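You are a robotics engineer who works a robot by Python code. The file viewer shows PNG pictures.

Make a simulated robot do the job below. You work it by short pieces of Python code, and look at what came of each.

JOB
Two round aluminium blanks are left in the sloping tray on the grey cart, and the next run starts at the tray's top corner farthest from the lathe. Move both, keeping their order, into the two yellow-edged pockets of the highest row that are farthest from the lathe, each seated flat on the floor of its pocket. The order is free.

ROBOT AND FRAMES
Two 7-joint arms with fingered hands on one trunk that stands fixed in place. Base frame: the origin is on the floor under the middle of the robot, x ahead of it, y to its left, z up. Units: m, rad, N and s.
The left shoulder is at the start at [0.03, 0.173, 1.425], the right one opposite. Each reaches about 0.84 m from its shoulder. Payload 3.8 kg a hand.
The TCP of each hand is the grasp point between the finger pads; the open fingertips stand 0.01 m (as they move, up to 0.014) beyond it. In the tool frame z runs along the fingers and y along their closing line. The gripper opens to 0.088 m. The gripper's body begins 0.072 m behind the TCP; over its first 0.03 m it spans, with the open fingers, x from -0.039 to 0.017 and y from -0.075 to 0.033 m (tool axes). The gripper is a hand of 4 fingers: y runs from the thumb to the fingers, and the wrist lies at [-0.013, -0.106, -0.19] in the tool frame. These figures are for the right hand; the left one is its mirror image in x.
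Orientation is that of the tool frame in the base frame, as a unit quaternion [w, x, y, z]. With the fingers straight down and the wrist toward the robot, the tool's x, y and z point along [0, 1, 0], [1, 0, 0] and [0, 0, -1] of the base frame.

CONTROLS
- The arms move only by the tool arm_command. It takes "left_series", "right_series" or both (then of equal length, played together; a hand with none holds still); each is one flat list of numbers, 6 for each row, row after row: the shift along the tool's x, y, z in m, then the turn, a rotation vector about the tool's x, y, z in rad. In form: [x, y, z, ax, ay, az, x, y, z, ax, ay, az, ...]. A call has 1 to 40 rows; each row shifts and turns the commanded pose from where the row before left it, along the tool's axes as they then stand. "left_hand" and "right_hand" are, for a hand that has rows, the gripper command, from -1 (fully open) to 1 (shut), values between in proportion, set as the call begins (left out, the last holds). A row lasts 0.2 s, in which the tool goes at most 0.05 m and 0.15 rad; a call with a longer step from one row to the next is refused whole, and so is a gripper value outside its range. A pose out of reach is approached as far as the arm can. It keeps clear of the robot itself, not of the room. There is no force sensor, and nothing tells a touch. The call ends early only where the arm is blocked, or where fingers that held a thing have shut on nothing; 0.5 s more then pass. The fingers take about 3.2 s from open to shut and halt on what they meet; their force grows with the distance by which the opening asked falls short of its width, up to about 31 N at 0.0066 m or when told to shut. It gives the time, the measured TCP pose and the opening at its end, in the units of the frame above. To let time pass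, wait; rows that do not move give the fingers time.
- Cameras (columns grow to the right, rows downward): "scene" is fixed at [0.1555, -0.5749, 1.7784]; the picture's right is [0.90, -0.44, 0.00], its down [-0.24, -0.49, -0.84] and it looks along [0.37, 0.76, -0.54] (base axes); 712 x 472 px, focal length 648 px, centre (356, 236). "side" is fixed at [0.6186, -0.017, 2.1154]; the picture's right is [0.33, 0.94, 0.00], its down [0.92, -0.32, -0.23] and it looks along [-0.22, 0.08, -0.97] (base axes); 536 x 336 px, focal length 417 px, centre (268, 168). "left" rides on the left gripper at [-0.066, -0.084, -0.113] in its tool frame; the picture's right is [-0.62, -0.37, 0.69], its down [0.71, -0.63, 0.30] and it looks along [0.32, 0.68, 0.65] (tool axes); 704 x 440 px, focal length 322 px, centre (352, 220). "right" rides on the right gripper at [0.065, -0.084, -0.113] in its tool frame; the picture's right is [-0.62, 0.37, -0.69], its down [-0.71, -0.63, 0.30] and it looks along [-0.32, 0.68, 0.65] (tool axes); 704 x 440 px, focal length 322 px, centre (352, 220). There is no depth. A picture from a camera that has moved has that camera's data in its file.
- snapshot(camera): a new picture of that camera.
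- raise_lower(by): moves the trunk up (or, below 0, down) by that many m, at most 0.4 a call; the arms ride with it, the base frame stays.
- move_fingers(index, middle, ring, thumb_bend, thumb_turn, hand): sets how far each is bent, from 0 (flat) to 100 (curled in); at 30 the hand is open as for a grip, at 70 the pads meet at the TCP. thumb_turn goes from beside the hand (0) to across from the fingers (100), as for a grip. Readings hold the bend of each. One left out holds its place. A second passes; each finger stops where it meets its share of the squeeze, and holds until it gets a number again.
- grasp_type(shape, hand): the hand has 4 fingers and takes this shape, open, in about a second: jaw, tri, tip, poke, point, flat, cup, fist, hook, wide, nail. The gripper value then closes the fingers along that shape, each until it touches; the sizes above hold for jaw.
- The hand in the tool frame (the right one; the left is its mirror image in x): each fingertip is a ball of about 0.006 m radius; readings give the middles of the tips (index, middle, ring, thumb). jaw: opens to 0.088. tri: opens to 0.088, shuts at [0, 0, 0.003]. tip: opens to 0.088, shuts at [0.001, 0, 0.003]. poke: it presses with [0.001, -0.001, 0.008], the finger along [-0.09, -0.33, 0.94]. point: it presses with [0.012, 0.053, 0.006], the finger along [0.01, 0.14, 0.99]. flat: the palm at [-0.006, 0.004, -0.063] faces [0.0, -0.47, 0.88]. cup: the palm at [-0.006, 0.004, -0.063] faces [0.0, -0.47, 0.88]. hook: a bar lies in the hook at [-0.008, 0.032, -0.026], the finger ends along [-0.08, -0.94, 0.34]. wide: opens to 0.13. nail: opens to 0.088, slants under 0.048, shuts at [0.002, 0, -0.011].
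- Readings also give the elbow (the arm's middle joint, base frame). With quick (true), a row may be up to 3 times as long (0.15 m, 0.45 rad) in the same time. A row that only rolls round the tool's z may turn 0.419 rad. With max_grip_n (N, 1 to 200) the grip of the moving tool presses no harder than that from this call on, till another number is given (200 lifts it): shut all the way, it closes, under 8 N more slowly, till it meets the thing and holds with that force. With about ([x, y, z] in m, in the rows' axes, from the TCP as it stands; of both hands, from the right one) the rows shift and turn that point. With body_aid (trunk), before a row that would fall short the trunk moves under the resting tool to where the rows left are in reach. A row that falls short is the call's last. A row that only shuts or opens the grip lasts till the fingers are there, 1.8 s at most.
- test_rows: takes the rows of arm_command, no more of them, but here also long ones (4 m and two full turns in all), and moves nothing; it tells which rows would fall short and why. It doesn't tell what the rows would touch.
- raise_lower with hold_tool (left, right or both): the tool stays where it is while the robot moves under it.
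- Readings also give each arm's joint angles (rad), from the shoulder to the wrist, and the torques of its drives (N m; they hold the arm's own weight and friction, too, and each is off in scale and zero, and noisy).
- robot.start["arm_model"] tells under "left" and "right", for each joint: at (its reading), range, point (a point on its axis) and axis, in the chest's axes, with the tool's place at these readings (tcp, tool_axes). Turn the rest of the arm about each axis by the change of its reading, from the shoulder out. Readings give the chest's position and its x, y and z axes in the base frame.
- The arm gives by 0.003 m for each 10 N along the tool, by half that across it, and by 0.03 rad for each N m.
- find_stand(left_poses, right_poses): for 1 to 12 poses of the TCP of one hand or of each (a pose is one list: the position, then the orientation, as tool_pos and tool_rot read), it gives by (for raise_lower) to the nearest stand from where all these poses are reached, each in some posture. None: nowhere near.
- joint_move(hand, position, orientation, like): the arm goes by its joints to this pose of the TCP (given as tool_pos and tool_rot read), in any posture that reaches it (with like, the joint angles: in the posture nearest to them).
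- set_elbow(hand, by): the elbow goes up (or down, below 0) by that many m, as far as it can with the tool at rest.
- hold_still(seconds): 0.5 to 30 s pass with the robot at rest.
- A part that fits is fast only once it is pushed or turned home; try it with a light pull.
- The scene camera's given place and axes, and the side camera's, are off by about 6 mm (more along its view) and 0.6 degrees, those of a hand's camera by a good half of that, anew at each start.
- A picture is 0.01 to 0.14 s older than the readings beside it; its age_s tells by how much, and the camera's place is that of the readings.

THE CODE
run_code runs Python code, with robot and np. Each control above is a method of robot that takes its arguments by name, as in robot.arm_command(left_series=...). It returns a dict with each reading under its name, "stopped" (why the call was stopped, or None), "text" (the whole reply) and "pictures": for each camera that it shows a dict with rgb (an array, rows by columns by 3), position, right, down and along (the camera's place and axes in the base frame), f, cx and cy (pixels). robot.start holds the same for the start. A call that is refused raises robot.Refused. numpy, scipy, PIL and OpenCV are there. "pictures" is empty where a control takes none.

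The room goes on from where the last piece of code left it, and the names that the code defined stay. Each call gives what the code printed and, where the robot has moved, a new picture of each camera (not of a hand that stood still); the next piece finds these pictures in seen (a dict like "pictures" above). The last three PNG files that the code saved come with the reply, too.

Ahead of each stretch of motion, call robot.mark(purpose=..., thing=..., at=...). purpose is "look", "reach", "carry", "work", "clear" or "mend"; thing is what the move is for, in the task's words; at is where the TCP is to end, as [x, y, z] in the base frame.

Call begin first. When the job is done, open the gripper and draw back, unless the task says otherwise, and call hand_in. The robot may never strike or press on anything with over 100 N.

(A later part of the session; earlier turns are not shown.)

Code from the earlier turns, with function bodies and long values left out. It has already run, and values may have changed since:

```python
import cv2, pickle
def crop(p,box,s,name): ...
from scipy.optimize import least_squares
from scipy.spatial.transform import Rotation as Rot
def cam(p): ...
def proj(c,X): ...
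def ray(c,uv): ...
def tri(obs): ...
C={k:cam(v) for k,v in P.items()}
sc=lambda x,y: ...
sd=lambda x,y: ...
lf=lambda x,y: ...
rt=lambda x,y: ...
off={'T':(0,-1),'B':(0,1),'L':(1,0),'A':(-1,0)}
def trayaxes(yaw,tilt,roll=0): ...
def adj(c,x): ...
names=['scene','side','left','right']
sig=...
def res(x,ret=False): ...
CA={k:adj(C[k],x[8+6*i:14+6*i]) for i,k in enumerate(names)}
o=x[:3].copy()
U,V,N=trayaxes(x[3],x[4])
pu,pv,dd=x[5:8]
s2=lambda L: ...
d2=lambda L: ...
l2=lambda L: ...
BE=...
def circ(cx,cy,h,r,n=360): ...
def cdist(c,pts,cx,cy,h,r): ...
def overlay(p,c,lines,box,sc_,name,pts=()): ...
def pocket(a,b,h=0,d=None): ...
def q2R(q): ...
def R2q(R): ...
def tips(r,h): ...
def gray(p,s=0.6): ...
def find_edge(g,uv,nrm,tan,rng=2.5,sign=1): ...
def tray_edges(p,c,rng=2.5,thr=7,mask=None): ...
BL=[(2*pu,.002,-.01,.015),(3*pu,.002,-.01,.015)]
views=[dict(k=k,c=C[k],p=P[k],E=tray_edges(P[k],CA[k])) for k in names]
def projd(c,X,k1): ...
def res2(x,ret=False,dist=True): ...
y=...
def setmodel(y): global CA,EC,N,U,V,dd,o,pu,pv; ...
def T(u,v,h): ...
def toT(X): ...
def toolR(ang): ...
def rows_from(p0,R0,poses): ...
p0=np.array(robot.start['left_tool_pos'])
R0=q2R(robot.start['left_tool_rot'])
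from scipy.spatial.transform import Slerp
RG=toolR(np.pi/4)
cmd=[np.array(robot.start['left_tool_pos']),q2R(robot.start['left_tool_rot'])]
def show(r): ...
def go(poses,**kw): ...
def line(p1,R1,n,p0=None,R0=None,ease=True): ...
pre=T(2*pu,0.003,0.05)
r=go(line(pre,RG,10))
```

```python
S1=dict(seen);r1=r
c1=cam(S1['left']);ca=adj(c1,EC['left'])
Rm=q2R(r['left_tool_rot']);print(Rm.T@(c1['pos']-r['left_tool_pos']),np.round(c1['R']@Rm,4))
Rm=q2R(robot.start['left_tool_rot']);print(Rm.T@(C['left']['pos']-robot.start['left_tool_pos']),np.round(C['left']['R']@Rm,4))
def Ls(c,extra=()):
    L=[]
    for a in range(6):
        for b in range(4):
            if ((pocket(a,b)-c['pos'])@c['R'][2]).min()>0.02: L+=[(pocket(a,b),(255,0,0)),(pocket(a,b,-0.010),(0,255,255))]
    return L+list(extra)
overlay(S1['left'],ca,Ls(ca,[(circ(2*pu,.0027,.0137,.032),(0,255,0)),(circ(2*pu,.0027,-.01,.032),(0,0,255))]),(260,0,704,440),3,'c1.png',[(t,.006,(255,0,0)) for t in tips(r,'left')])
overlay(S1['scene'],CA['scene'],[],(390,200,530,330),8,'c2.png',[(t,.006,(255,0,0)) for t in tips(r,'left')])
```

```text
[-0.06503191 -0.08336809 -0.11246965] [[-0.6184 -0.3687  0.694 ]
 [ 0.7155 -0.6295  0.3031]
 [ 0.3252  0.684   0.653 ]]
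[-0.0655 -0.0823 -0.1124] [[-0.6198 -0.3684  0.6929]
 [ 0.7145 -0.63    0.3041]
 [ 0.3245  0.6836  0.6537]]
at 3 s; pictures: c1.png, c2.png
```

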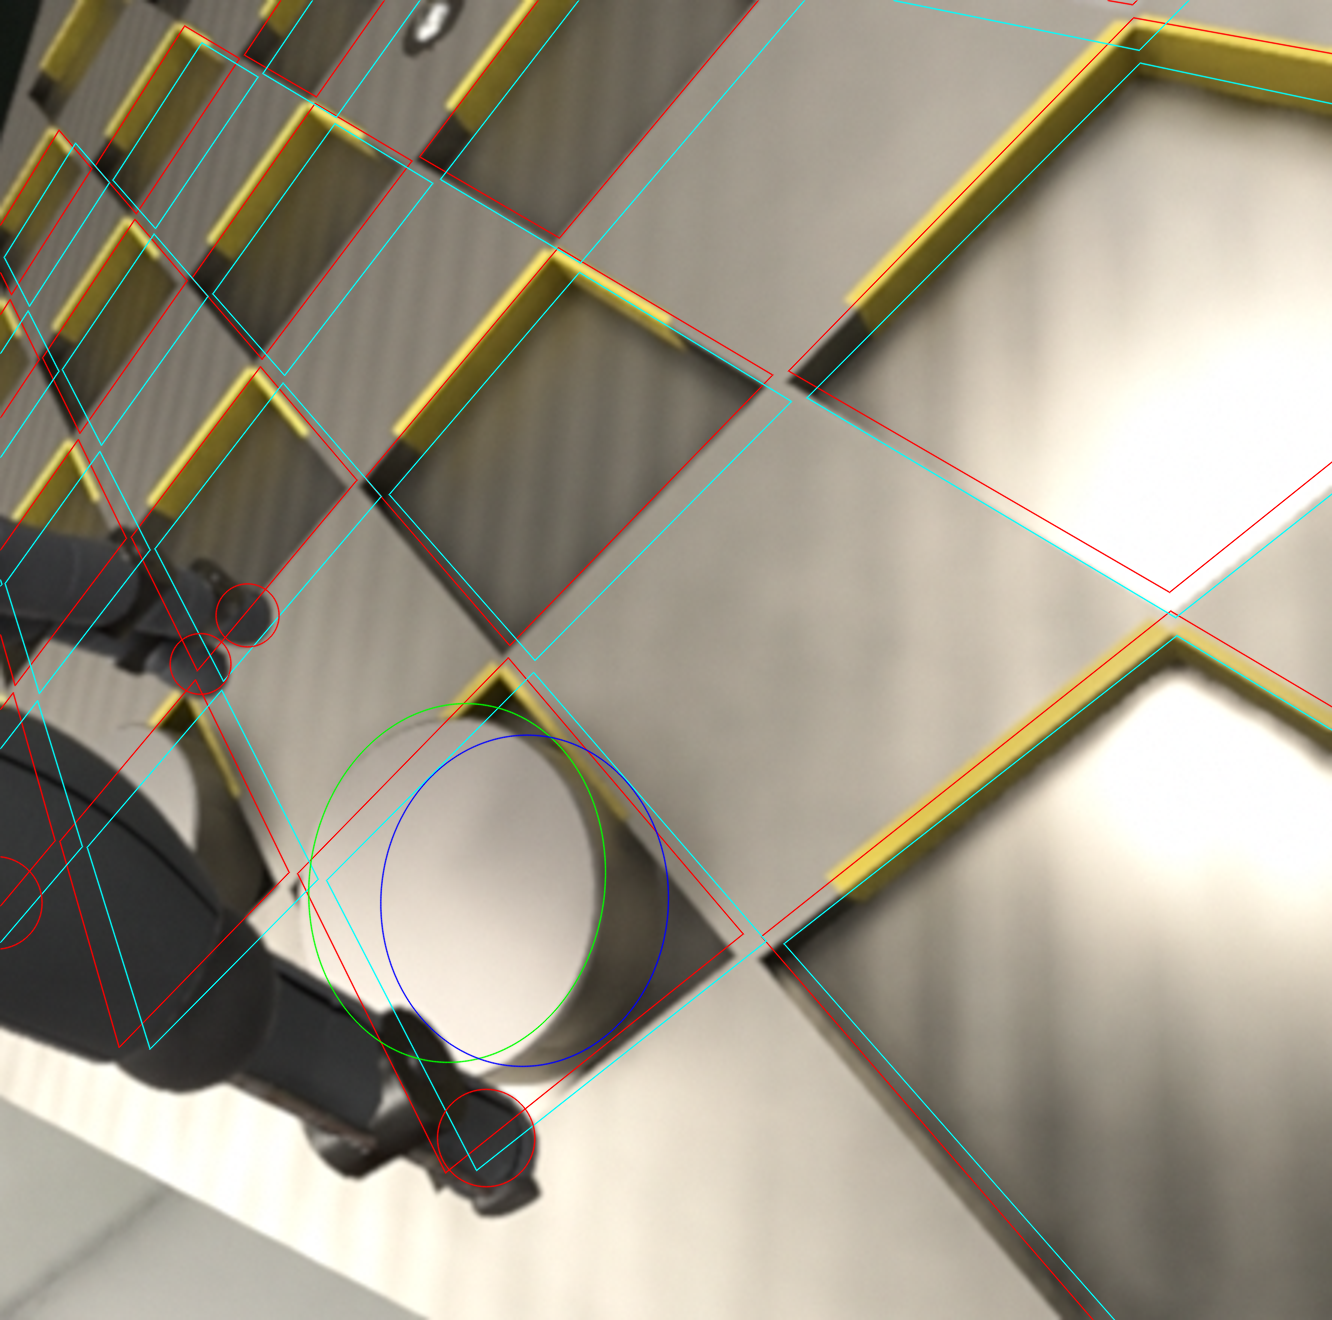

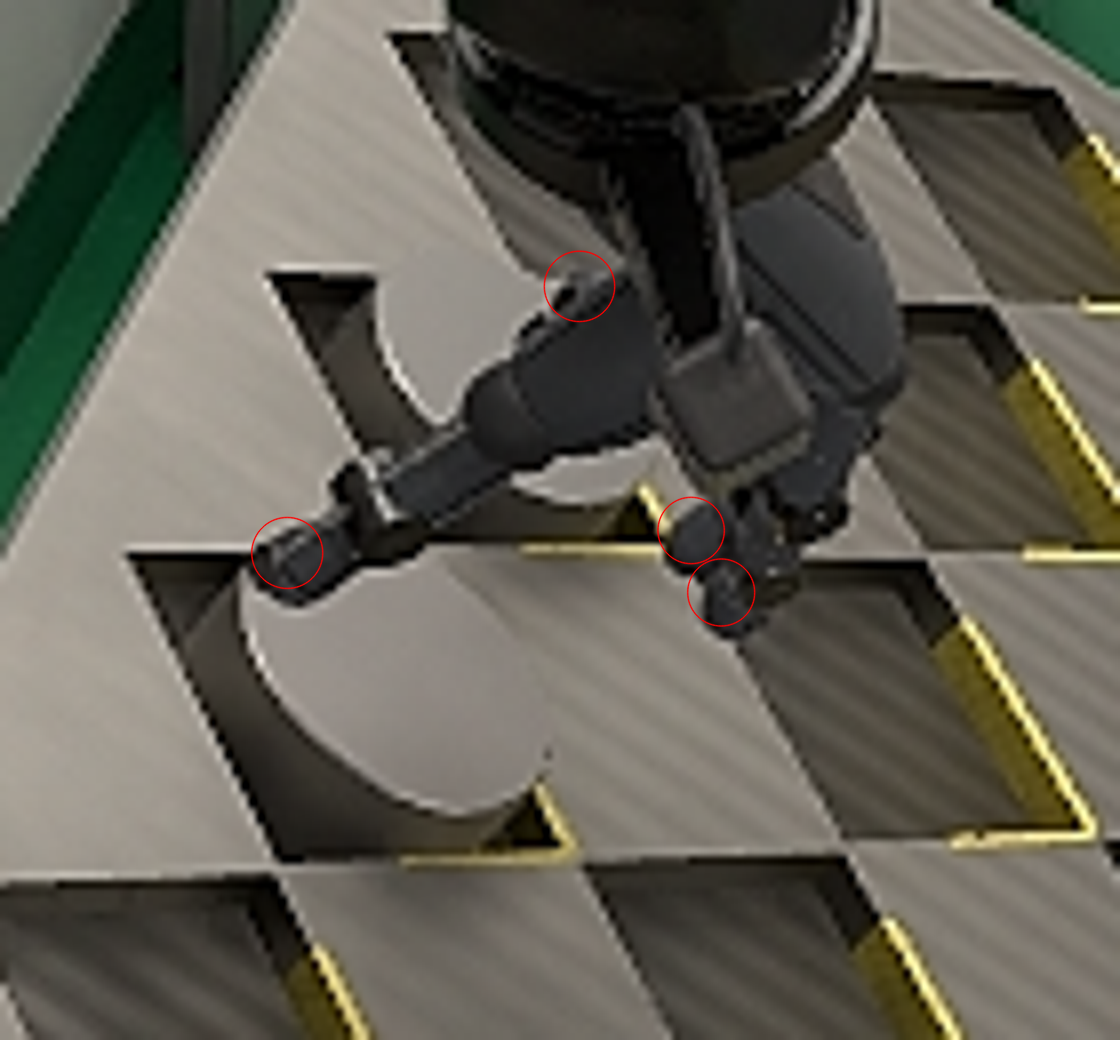

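```python
def handmask(p):
    m=np.zeros((440,704),np.uint8)
    cv2.fillPoly(m,[np.array([(0,240),(230,150),(320,160),(365,200),(345,240),(310,245),(350,305),(410,330),(450,380),(440,412),(350,400),(200,330),(150,440),(0,440)])],1);return m
def tray_edges(p,c,rng=2.5,thr=7,mask=None,near=False):
    g=gray(p);out=[]
    for a in range(6):
        for b in range(6):
            for e0,e1,ts in(('T','L',np.linspace(.12,.88,9)),('T','A',np.linspace(.12,.88,9)),('L','B',[.07,.12,.17]),('A','B',[.07,.12,.17])):
                for t in ts:
                    l=np.array(off[e0])*(1-t)+np.array(off[e1])*t;dl=np.array(off[e1])-np.array(off[e0])
                    X=o+U*(a*pu+l[0]*dd)+V*(b*pv+l[1]*dd)
                    if (X-c['pos'])@c['R'][2]<0.03: continue
                    hid=False
                    for (bu,bv,h0,h1) in BL:
                        w=c['pos']-X;w=w/(w@N)
                        for h in np.linspace(max(h0,0),h1,5):
                            Y=X+w*h-o
                            if np.hypot(Y@U-bu,Y@V-bv)<0.038: hid=True
                    if hid: continue
                    uv,uv2,cc=proj(c,[X,X+0.001*(U*dl[0]+V*dl[1]),X-0.002*(U*l[0]+V*l[1])])
                    tan=(uv2-uv)/np.linalg.norm(uv2-uv);nrm=np.array([-tan[1],tan[0]])
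                    if nrm@(uv-cc)<0:nrm=-nrm
                    r=find_edge(g,uv,nrm,tan,rng)
                    if r and r[1]>thr and (mask is None or not mask[int(r[0][1]),int(r[0][0])]): out.append((a,b,l[0],l[1],*r[0],*nrm))
    return np.array(out)
def EX(E): return o+np.outer(E[:,0]*pu+E[:,2]*dd,U)+np.outer(E[:,1]*pv+E[:,3]*dd,V)
def fitcam(p,c,mask,rngs=(6,3,2)):
    for rng in rngs:
        E=tray_edges(p,c,rng,5,mask);X=EX(E)
        f=lambda e:np.r_[(((proj(adj(c,e),X)-E[:,4:6])*E[:,6:8]).sum(1)-0.25)/0.3,e/0.01]
        s=least_squares(f,np.zeros(6),loss='cauchy',f_scale=rng,x_scale=0.001);c=adj(c,s.x)
    print('edges',len(E),'rms px',np.median(np.abs(s.fun))*.3*1.48)
    return c,E
m3=lambda x,y:(260+x/3,y/3)
M={(2,0,'A'):m3(735,955),(1,0,'L'):m3(759,959),(2,1,'A'):m3(767,386),(1,1,'L'):m3(786,381),(2,1,'T'):m3(506,654),(2,1,'L'):m3(360,484),(2,2,'L'):m3(416,158),(1,1,'B'):m3(1130,18),(1,0,'B'):m3(1170,625)}
X=np.array([T(a*pu+off[t][0]*dd,b*pv+off[t][1]*dd,0) for a,b,t in M])
s=least_squares(lambda e:np.r_[(proj(adj(ca,e),X)-np.array(list(M.values()))).ravel(),e/0.005],np.zeros(6));cb=adj(ca,s.x)
cb,E=fitcam(S1['left'],cb,handmask(0),(4,2.5,2))
print(toT(cb['pos'])-toT(ca['pos']),Rot.from_matrix(cb['R']@ca['R'].T).as_rotvec())
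views=views[:4]+[dict(k='left',c=c1,p=S1['left'],E=E)]
# fingertip centres seen in pictures: (view index, world point, pixel, sigma px)
tl0=tips(robot.start,'left');tr0=tips(robot.start,'right');tl1=tips(r1,'left')
FT=[(4,tl1[0],m3(246,617),2),(4,tl1[1],m3(199,667),2),(0,tl1[0],(390+730/8,200+605/8),1.5),(0,tl1[1],(390+697/8,200+541/8),1.5),(0,tl1[3],(390+296/8,200+567/8),1.5),
(0,tr0[0],(500+945/6,130+446/6),2),(0,tr0[1],(500+866/6,130+424/6),2),(3,tr0[0],(230+647/5,150+305/5),2),(3,tr0[1],(230+718/5,150+385/5),2)]
def res3(x,ret=False):
    o=x[:3];u,v,n=trayaxes(x[3],x[4]);pu,pv,d=x[5:8];r=[];out=[];cs=[]
    for j,w in enumerate(views):
        i=names.index(w['k']);c=adj(w['c'],x[8+6*i:14+6*i]);E=w['E']
        e=x[36+6*j:42+6*j]
        if i>=2: c=adj(c,e)
        r.append(e/np.array([.0007]*3+[.001]*3));cs.append(c)
        X=o+np.outer(E[:,0]*pu+E[:,2]*d,u)+np.outer(E[:,1]*pv+E[:,3]*d,v)
        rr=((proj(c,X)-E[:,4:6])*E[:,6:8]).sum(1)+x[32+i];out.append(rr);z=rr/0.4;r.append(np.sign(z)*np.sqrt(np.log1p(z*z)))
    for j,X,uv,sg in FT: r.append((proj(cs[j],X)[0]-uv)/sg)
    for i,k in enumerate(names): r.append(x[8+6*i:14+6*i]/sig[k])
    r.append(x[32:36]/0.2)
    return (out,cs) if ret else np.concatenate(r)
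def bundle(z0):
    z0=np.r_[z0,np.zeros(36+6*len(views)-len(z0))]
    s=least_squares(res3,z0,x_scale='jac');z=s.x;cov=np.linalg.inv(s.jac.T@s.jac)
    print(np.round(z[:8],5),np.degrees(z[3:5]),'sd',np.round(np.sqrt(np.diag(cov))[:8],5));print(np.round(z[8:32].reshape(4,6),4),np.round(z[32:36],2));print(np.round(z[48:].reshape(-1,6),4));print([round(float(np.median(np.abs(r))*1.48),3) for r in res3(z,True)[0]])
    setmodel(z);return z,res3(z,True)[1]
z,cs=bundle(np.r_[y[:32],y[36:40],np.zeros(24),(cb['pos']-ca['pos'])@ca['R'].T,Rot.from_matrix(cb['R']@ca['R'].T).as_rotvec()])
cb=cs[4]
overlay(S1['left'],cb,Ls(cb,[(circ(2*pu,.0027,.0137,.032),(0,255,0)),(circ(2*pu,.0027,-.01,.032),(0,0,255))]),(330,200,560,400),6,'c1.png')
crop(S1['left'],(330,200,560,400),6,'c2.png')
```

```text
edges 224 rms px 0.08199418147556961
[ 0.00037344  0.00388392 -0.00176498] [ 2.01250758e-03 -1.89700593e-03 -6.86422865e-05]
[ 0.43476 -0.07662  1.20951  0.78294  0.50629  0.09818  0.09806  0.04772] [44.85914427 29.00834991] sd [0.00072 0.00072 0.00087 0.00165 0.00169 0.0002  0.00021 0.00011]
[[-0.0052 -0.0061  0.0194  0.0024  0.0093  0.0013]
 [ 0.0011 -0.0048  0.0003 -0.0015  0.0039 -0.0105]
 [-0.0003  0.0028 -0.0018 -0.0033 -0.0046  0.0023]
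 [-0.0009 -0.0007 -0.0031  0.0009 -0.0088  0.0042]] [-0.05  0.03 -0.24 -0.27]
[[ 0.0003  0.0001 -0.     -0.0012  0.      0.0001]
 [-0.0001 -0.0001 -0.0001  0.0001 -0.0005  0.0003]
 [-0.0003  0.0002 -0.      0.001  -0.0003  0.0001]]
[0.119, 0.096, 0.194, 0.126, 0.106]
at 3 s; pictures: c1.png, c2.png
```

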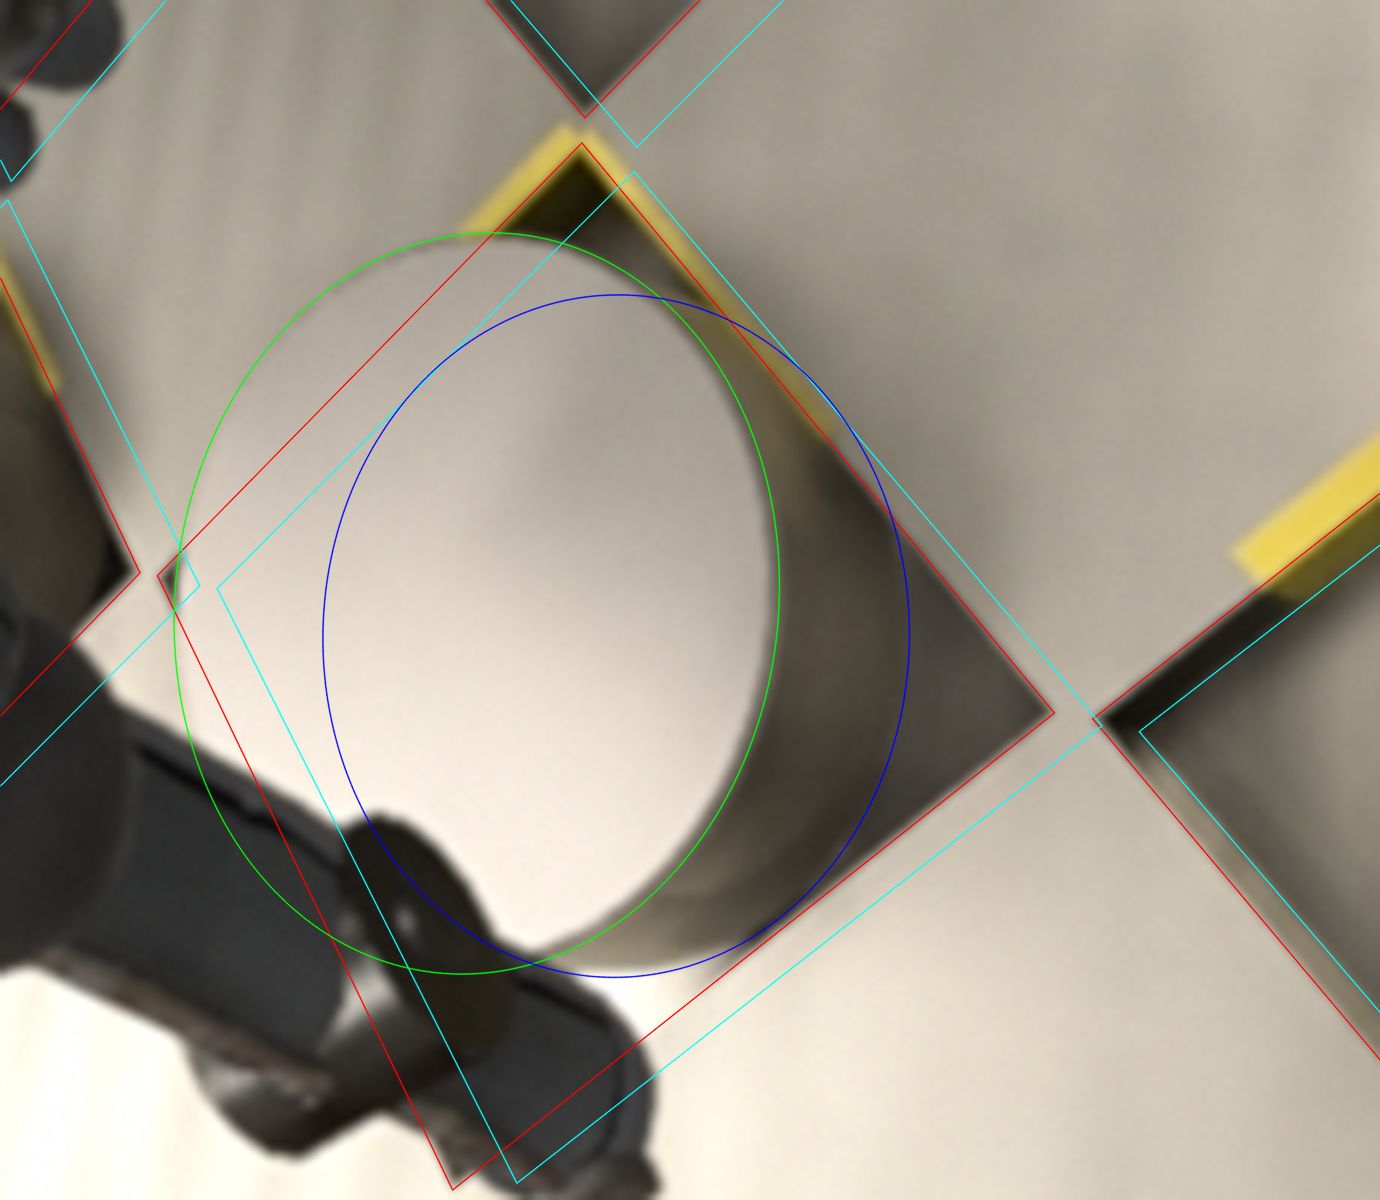

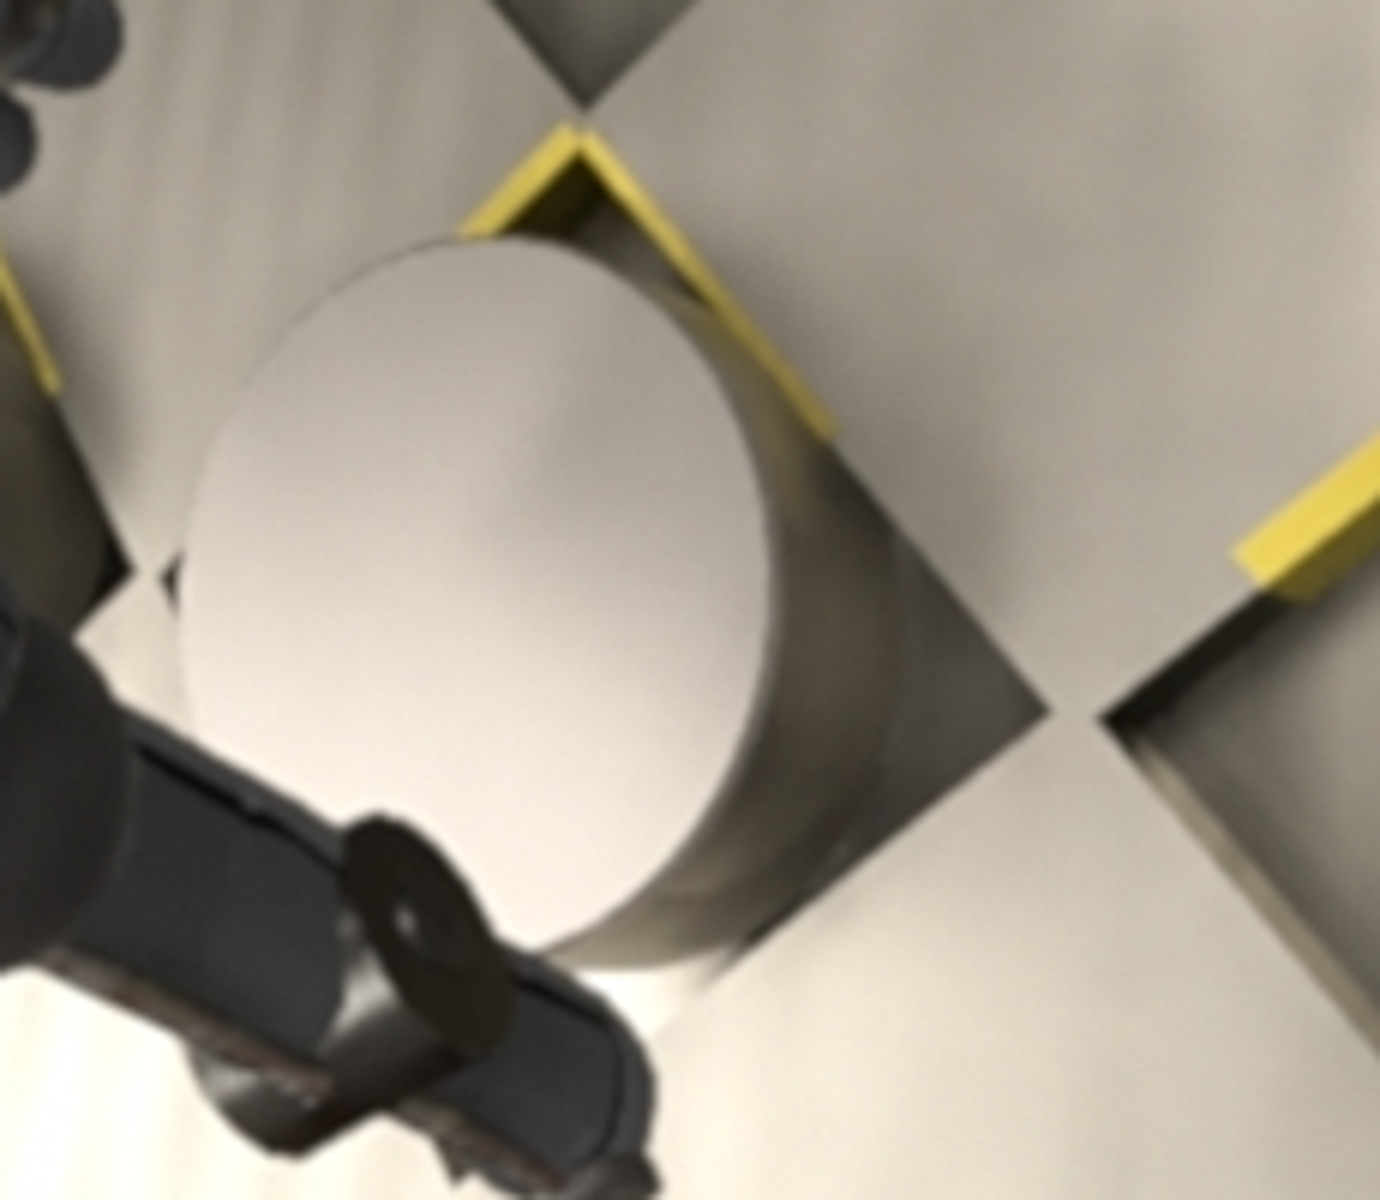

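```python
z,cs=bundle(z);cb=cs[4]
def circ_edges(p,c,cx,cy,h,r,mask=None,rng=2.5,thr=5,angs=None):
    g=gray(p);out=[]
    for t in (np.arange(0,360,5) if angs is None else angs):
        a=np.radians(t);uv,uv2,cc=proj(c,[T(cx+r*np.cos(a),cy+r*np.sin(a),h),T(cx+r*np.cos(a+.01),cy+r*np.sin(a+.01),h),T(cx,cy,h)])
        tan=(uv2-uv)/np.linalg.norm(uv2-uv);nrm=np.array([-tan[1],tan[0]])
        e=find_edge(g,uv,nrm,tan,rng,0)
        if e and e[1]>thr and (mask is None or not mask[int(e[0][1]),int(e[0][0])]): out.append(e[0])
    return out
m6=lambda L:[(330+a/6,200+b/6) for a,b in L]
top=m6([(180,560),(180,610),(190,715),(245,382),(310,305),(400,250),(510,235),(600,258),(680,320),(745,430),(775,580),(755,740),(700,850),(620,925),(550,955)])
bot=m6([(895,540),(905,630),(890,760),(840,860),(740,938),(630,968),(570,962),(700,305)])
def f(p): return np.r_[cdist(cb,top,*p[:4]),cdist(cb,bot,p[0],p[1],p[4],p[3]),0.3*np.concatenate([cdist(cs[names.index(k)],BE[2][k],*p[:4]) for k in BE[2]])]*1000
s=least_squares(f,[2*pu,0,.014,.03,-.01]);print(np.round(s.x-[2*pu,0,0,0,0],4),np.round(s.fun,1));BK=s.x.copy()
show(r1)
```

```text
[ 0.43476 -0.07662  1.20951  0.78294  0.50629  0.09818  0.09806  0.04772] [44.85914778 29.00835202] sd [0.00072 0.00072 0.00087 0.00165 0.00169 0.0002  0.00021 0.00011]
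[[-0.0052 -0.0061  0.0194  0.0024  0.0093  0.0013]
 [ 0.0011 -0.0048  0.0003 -0.0015  0.0039 -0.0105]
 [-0.0003  0.0028 -0.0018 -0.0033 -0.0046  0.0023]
 [-0.0009 -0.0007 -0.0031  0.0009 -0.0088  0.0042]] [-0.05  0.03 -0.24 -0.27]
[[ 0.0003  0.0001 -0.     -0.0012  0.      0.0001]
 [-0.0001 -0.0001 -0.0001  0.0001 -0.0005  0.0003]
 [-0.0003  0.0002 -0.      0.001  -0.0003  0.0001]]
[0.119, 0.096, 0.194, 0.126, 0.106]
[ 0.0001  0.0029  0.0133  0.0318 -0.0102] [ 0.3 -0.2 -0.2  0.2  0.2  0.2 -0.1 -0.  -0.2 -0.5 -0.4  0.2  0.6  0.5
  0.1 -0.2 -0.3  0.2  0.4 -0.2 -0.4 -0.6  0.3  0.3  0.6  0.6  0.5  0.3
  0.1 -0.3 -0.1  0.4  0.  -0.2 -0.4 -0.5 -0.1  0.2  0.2 -0.  -0.2 -0.3
 -0.  -0.1  0.1 -0.3 -0.5  0.2  0.3 -0.4 -0.5 -0.1  0.3  0.3]
t 3.4 stopped None tcp [0.5951 0.0412 1.2441] tray [0.1968 0.0091 0.0446] err(tool) mm [-1.6 -0.5  0.7] rot [-0.0016 -0.0022 -0.0008]
 open 0.0862 [31.0, 30.0, 95.0, 30.0, 97.0] [[-0.0076, 0.0483, 0.002], [0.0071, 0.0506, 0.0027], [0.0211, -0.0055, -0.0459], [0.0002, -0.0501, 0.0013]]
 tips tray [[0.2256, 0.0486, 0.0424], [0.2376, 0.0398, 0.0417], [0.2078, -0.0096, 0.0905], [0.1614, -0.0264, 0.0435]]
 q [-0.346, 1.119, -0.007, 1.096, -0.871, 1.045, 0.675] tq [-4.53, -13.67, 1.78, -4.79, -0.35, 0.0, 0.04] elbow [0.3177, 0.1161, 1.5629] chest [0.0003, 0.0007, 1.4248]
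at 3 s; pictures: none, as the robot has not moved
```

```python
RG=toolR(np.pi/4)
bias=RG@np.array([-0.001,-0.0002,0.0006])
g2=T(2*pu,0.0029,0.0145)-bias
robot.mark(purpose='reach',thing='round aluminium blank nearer the top corner',at=[float(a) for a in g2])
r=go([(g2+N*0.022+V*0.002,RG),(g2+N*0.012,RG),(g2+N*0.004,RG),(g2,RG)],left_hand=-0.75)
```

```text
t 4.5 stopped None tcp [0.5806 0.0541 1.22  ] tray [0.1956 0.0038 0.0141] err(tool) mm [-2.2 -0.1  1. ] rot [ 0.0033  0.0016 -0.0021]
 open 0.0766 [35.0, 35.0, 95.0, 35.0, 98.0] [[-0.0068, 0.044, 0.003], [0.0069, 0.0457, 0.0024], [0.0211, -0.0055, -0.0459], [0.0004, -0.0459, 0.0016]]
 tips tray [[0.222, 0.0397, 0.011], [0.2328, 0.0312, 0.0116], [0.2066, -0.0148, 0.0601], [0.1633, -0.0288, 0.0127]]
 q [-0.339, 1.093, -0.038, 1.227, -0.902, 0.951, 0.747] tq [-4.8, -12.92, 1.92, -5.09, -0.26, 0.05, 0.04] elbow [0.3162, 0.121, 1.5691] chest [0.0003, 0.0007, 1.4247]
at 5 s; pictures: scene, left, side
```

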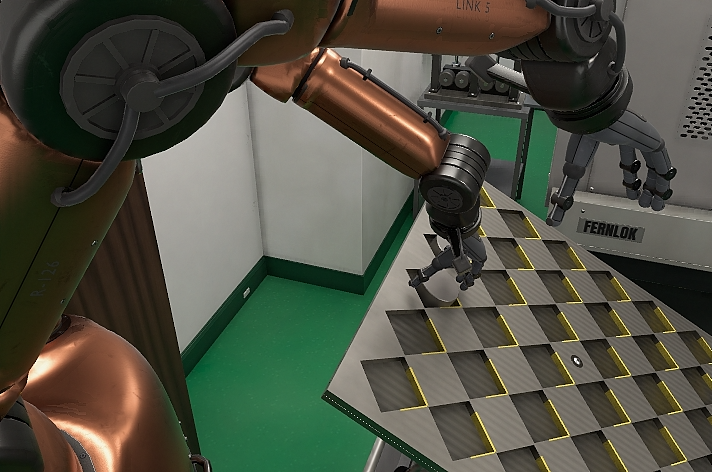

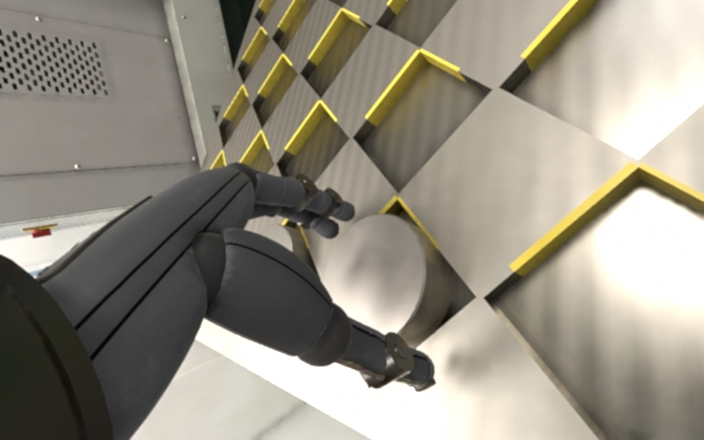

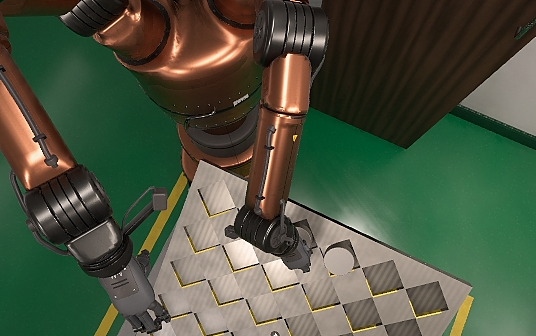

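```python
S2=dict(seen);r2=r
def addview(S,add=True):
    c=cam(S['left']);ca=adj(c,EC['left']);cb,E=fitcam(S['left'],ca,handmask(0),(5,2.5,2))
    print('cam fit-pred (tray)',np.round(toT(cb['pos'])-toT(ca['pos']),4),np.round(Rot.from_matrix(cb['R']@ca['R'].T).as_rotvec(),4))
    if add: views.append(dict(k='left',c=c,p=S['left'],E=E))
    return cb
cb=addview(S2);z,cs=bundle(z);cb=cs[-1];show(r)
TPn=[(t,.006,(255,0,0)) for t in tips(r,'left')[[0,1,3]]]
overlay(S2['left'],cb,Ls(cb,[(circ(2*pu,.0029,.0133,.0318),(0,255,0))]),(280,170,500,410),5,'c1.png',TPn)
overlay(S2['scene'],CA['scene'],[],(395,235,500,320),12,'c2.png',TPn)
```

```text
edges 207 rms px 0.08753163640257094
cam fit-pred (tray) [ 0.0004 -0.0004 -0.0014] [-0.0005  0.0003  0.0016]
[ 0.43492 -0.07674  1.20955  0.78302  0.5058   0.09813  0.098    0.04771] [44.863682   28.98008249] sd [0.0007  0.0007  0.00081 0.00158 0.00161 0.00018 0.00019 0.0001 ]
[[-0.0053 -0.0061  0.0198  0.0026  0.0091  0.0017]
 [ 0.0012 -0.0049  0.0007 -0.0012  0.0041 -0.0105]
 [-0.      0.003  -0.0013 -0.0037 -0.0044  0.0032]
 [-0.001  -0.0007 -0.003   0.0008 -0.0092  0.0044]] [-0.05  0.02 -0.26 -0.28]
[[ 0.0003 -0.0001 -0.0002 -0.0012 -0.0001 -0.0003]
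 [-0.0001 -0.0001 -0.0001  0.     -0.0006  0.0003]
 [-0.0006 -0.     -0.0005  0.001  -0.0005 -0.0002]
 [ 0.0003  0.0004  0.0006 -0.0001  0.0003  0.0007]]
[0.12, 0.096, 0.19, 0.128, 0.121, 0.109]
t 4.5 stopped None tcp [0.5806 0.0541 1.22  ] tray [0.1956 0.0037 0.014 ] err(tool) mm [-2.2 -0.1  1. ] rot [ 0.0033  0.0016 -0.0021]
 open 0.0766 [35.0, 35.0, 95.0, 35.0, 98.0] [[-0.0068, 0.044, 0.003], [0.0069, 0.0457, 0.0024], [0.0211, -0.0055, -0.0459], [0.0004, -0.0459, 0.0016]]
 tips tray [[0.2219, 0.0396, 0.0108], [0.2328, 0.0311, 0.0114], [0.2066, -0.0149, 0.06], [0.1633, -0.029, 0.0126]]
 q [-0.339, 1.093, -0.038, 1.227, -0.902, 0.951, 0.747] tq [-4.8, -12.92, 1.92, -5.09, -0.26, 0.05, 0.04] elbow [0.3162, 0.121, 1.5691] chest [0.0003, 0.0007, 1.4247]
at 5 s; pictures: c1.png, c2.png
```

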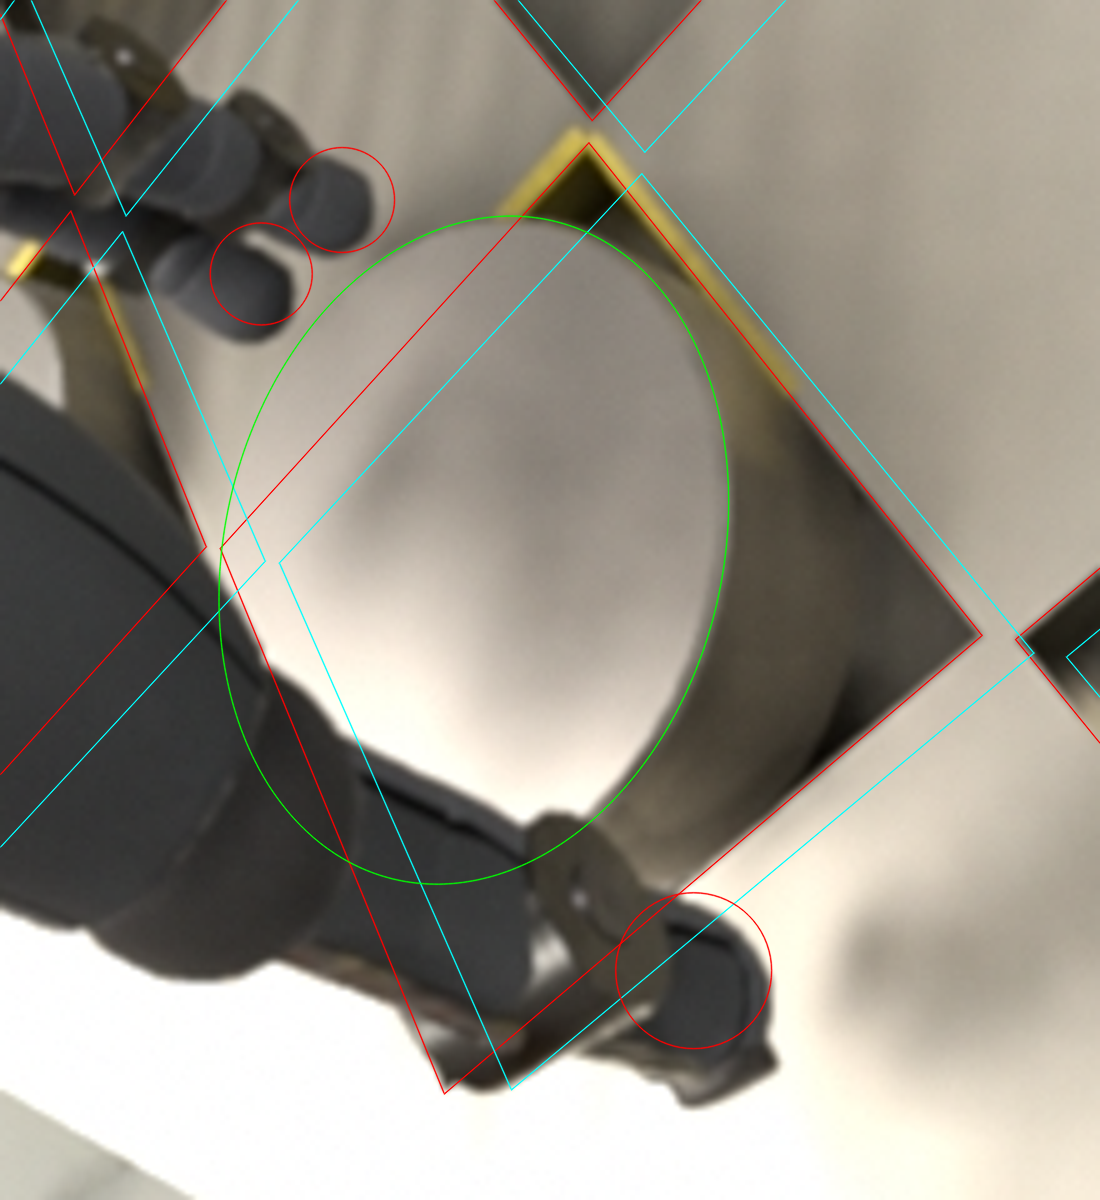

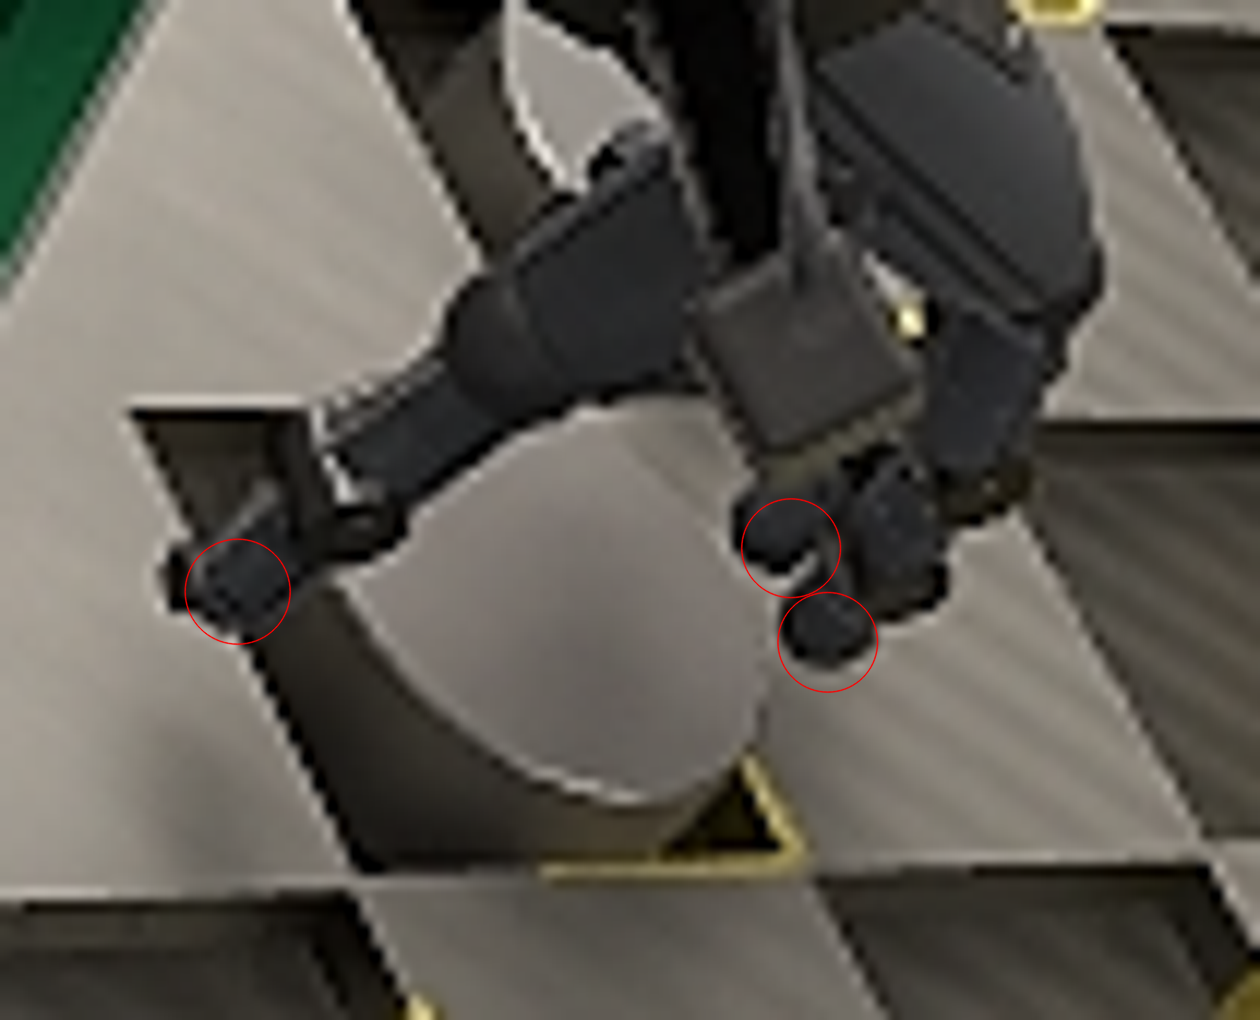

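```python
RL=cmd[1]@Rot.from_rotvec([-0.015,0,0]).as_matrix()
g2=cmd[0]-N*0.0043+RL[:,0]*0.001-RL[:,1]*0.0005
robot.mark(purpose='reach',thing='round aluminium blank nearer the top corner',at=[float(a) for a in g2])
r=go([(g2,RL)])
r=go([(g2,RL)],left_hand=1,max_grip_n=15)
```

```text
t 5.1 stopped None tcp [0.579  0.0565 1.2196] tray [0.1961 0.0014 0.0123] err(tool) mm [-1.2 -0.8 -1.6] rot [-0.0002 -0.0062  0.0031]
 open 0.0766 [35.0, 35.0, 95.0, 35.0, 98.0] [[-0.0068, 0.044, 0.003], [0.0069, 0.0457, 0.0024], [0.0211, -0.0055, -0.0459], [-0.0004, -0.0451, 0.0024]]
 tips tray [[0.2223, 0.0375, 0.01], [0.2332, 0.029, 0.0105], [0.2069, -0.018, 0.058], [0.1641, -0.0302, 0.0092]]
 q [-0.34, 1.075, -0.049, 1.269, -0.92, 0.909, 0.771] tq [-4.8, -13.18, 2.19, -4.82, -0.26, 0.09, -0.01] elbow [0.3124, 0.124, 1.573] chest [0.0002, 0.0009, 1.4247]
t 7.3 stopped None tcp [0.5794 0.0565 1.2198] tray [0.1964 0.0016 0.0126] err(tool) mm [-1.1 -0.5 -1.9] rot [-0.0002 -0.0062  0.0031]
 open 0.0589 [43.0, 44.0, 100.0, 44.0, 99.0] [[-0.0068, 0.0365, 0.0039], [0.0082, 0.0348, 0.0029], [0.0204, -0.0047, -0.0533], [-0.0005, -0.0345, 0.0023]]
 tips tray [[0.2173, 0.0323, 0.0093], [0.2268, 0.0205, 0.0102], [0.2072, -0.0169, 0.0657], [0.1717, -0.0225, 0.0098]]
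 q [-0.339, 1.075, -0.049, 1.269, -0.92, 0.911, 0.77] tq [-4.66, -13.5, 2.04, -4.49, -0.21, 0.23, -0.06] elbow [0.3124, 0.124, 1.573] chest [0.0007, 0.0006, 1.4247]
at 7 s; pictures: scene, left, side
```

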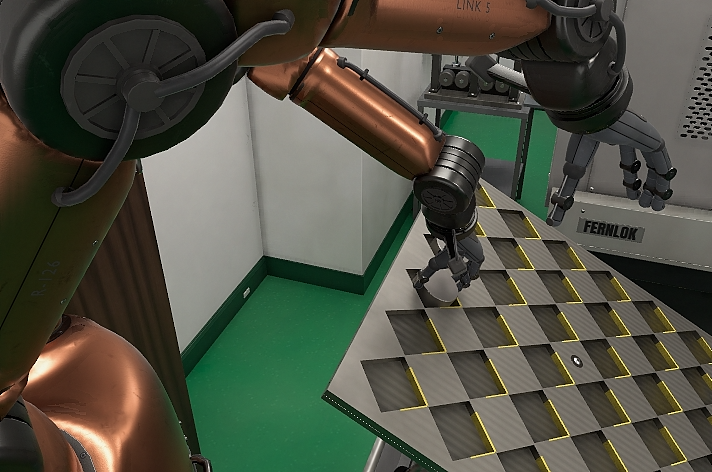

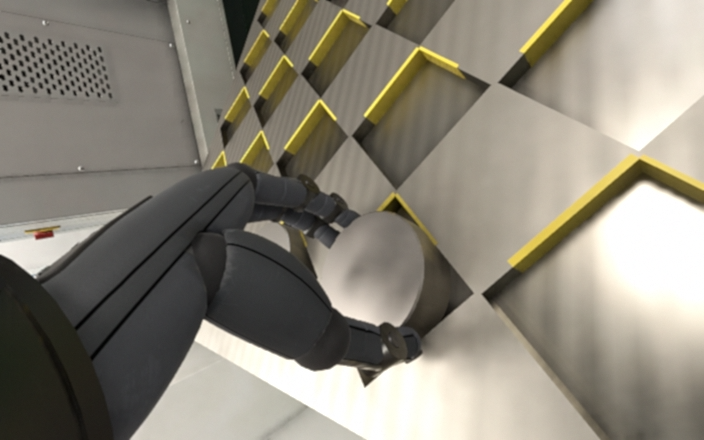

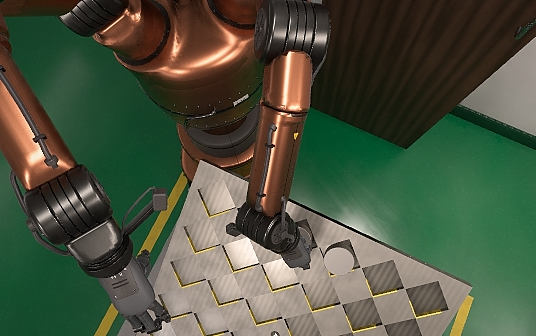

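```python
S3=dict(seen);r3=r
cb=addview(S3);z,cs=bundle(z);cb3=cb=cs[-1];show(r)
print(toT(cs[-2]['pos']),toT(cs[-1]['pos']))
TPn=[(t,.006,(255,0,0)) for t in tips(r,'left')[[0,1,3]]]
overlay(S3['left'],cb,[(circ(2*pu,.0029,.0133,.0318),(0,255,0))],(280,170,500,410),5,'c1.png',TPn)
crop(S3['scene'],(395,235,500,320),12,'c2.png')
```

```text
edges 208 rms px 0.08359415563633808
cam fit-pred (tray) [-0.     -0.0014  0.0003] [-0.0006 -0.0002 -0.0001]
[ 0.43493 -0.07673  1.20929  0.78312  0.50549  0.0982   0.09806  0.04776] [44.86928736 28.96216113] sd [7.00e-04 7.00e-04 7.90e-04 1.56e-03 1.57e-03 1.80e-04 1.80e-04 9.00e-05]
[[-0.0054 -0.006   0.0195  0.0026  0.009   0.002 ]
 [ 0.0013 -0.0049  0.0003 -0.0011  0.0041 -0.0104]
 [-0.0001  0.0033 -0.0013 -0.004  -0.0044  0.0034]
 [-0.0011 -0.0007 -0.0031  0.0006 -0.0094  0.0045]] [-0.06  0.02 -0.28 -0.28]
[[ 0.0003 -0.0001 -0.0001 -0.0011 -0.0001 -0.0003]
 [-0.0001 -0.0001 -0.0001  0.     -0.0006  0.0003]
 [-0.0005 -0.0004 -0.0003  0.0011 -0.0005 -0.0001]
 [ 0.0004  0.0001  0.0008  0.      0.0003  0.0008]
 [-0.0003  0.0008 -0.0004 -0.0003 -0.0001 -0.0002]]
[0.12, 0.097, 0.186, 0.126, 0.12, 0.107, 0.11]
t 7.3 stopped None tcp [0.5794 0.0565 1.2198] tray [0.1964 0.0015 0.0128] err(tool) mm [-1.1 -0.5 -1.9] rot [-0.0002 -0.0062  0.0031]
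 open 0.0589 [43.0, 44.0, 100.0, 44.0, 99.0] [[-0.0068, 0.0365, 0.0039], [0.0082, 0.0348, 0.0029], [0.0204, -0.0047, -0.0533], [-0.0005, -0.0345, 0.0023]]
 tips tray [[0.2173, 0.0322, 0.0095], [0.2267, 0.0204, 0.0104], [0.2072, -0.017, 0.0659], [0.1717, -0.0226, 0.01]]
 q [-0.339, 1.075, -0.049, 1.269, -0.92, 0.911, 0.77] tq [-4.66, -13.5, 2.04, -4.49, -0.21, 0.23, -0.06] elbow [0.3124, 0.124, 1.573] chest [0.0007, 0.0006, 1.4247]
[ 0.09011541 -0.01233536  0.12866917] [ 0.08998304 -0.015633    0.1239538 ]
at 7 s; pictures: c1.png, c2.png
```

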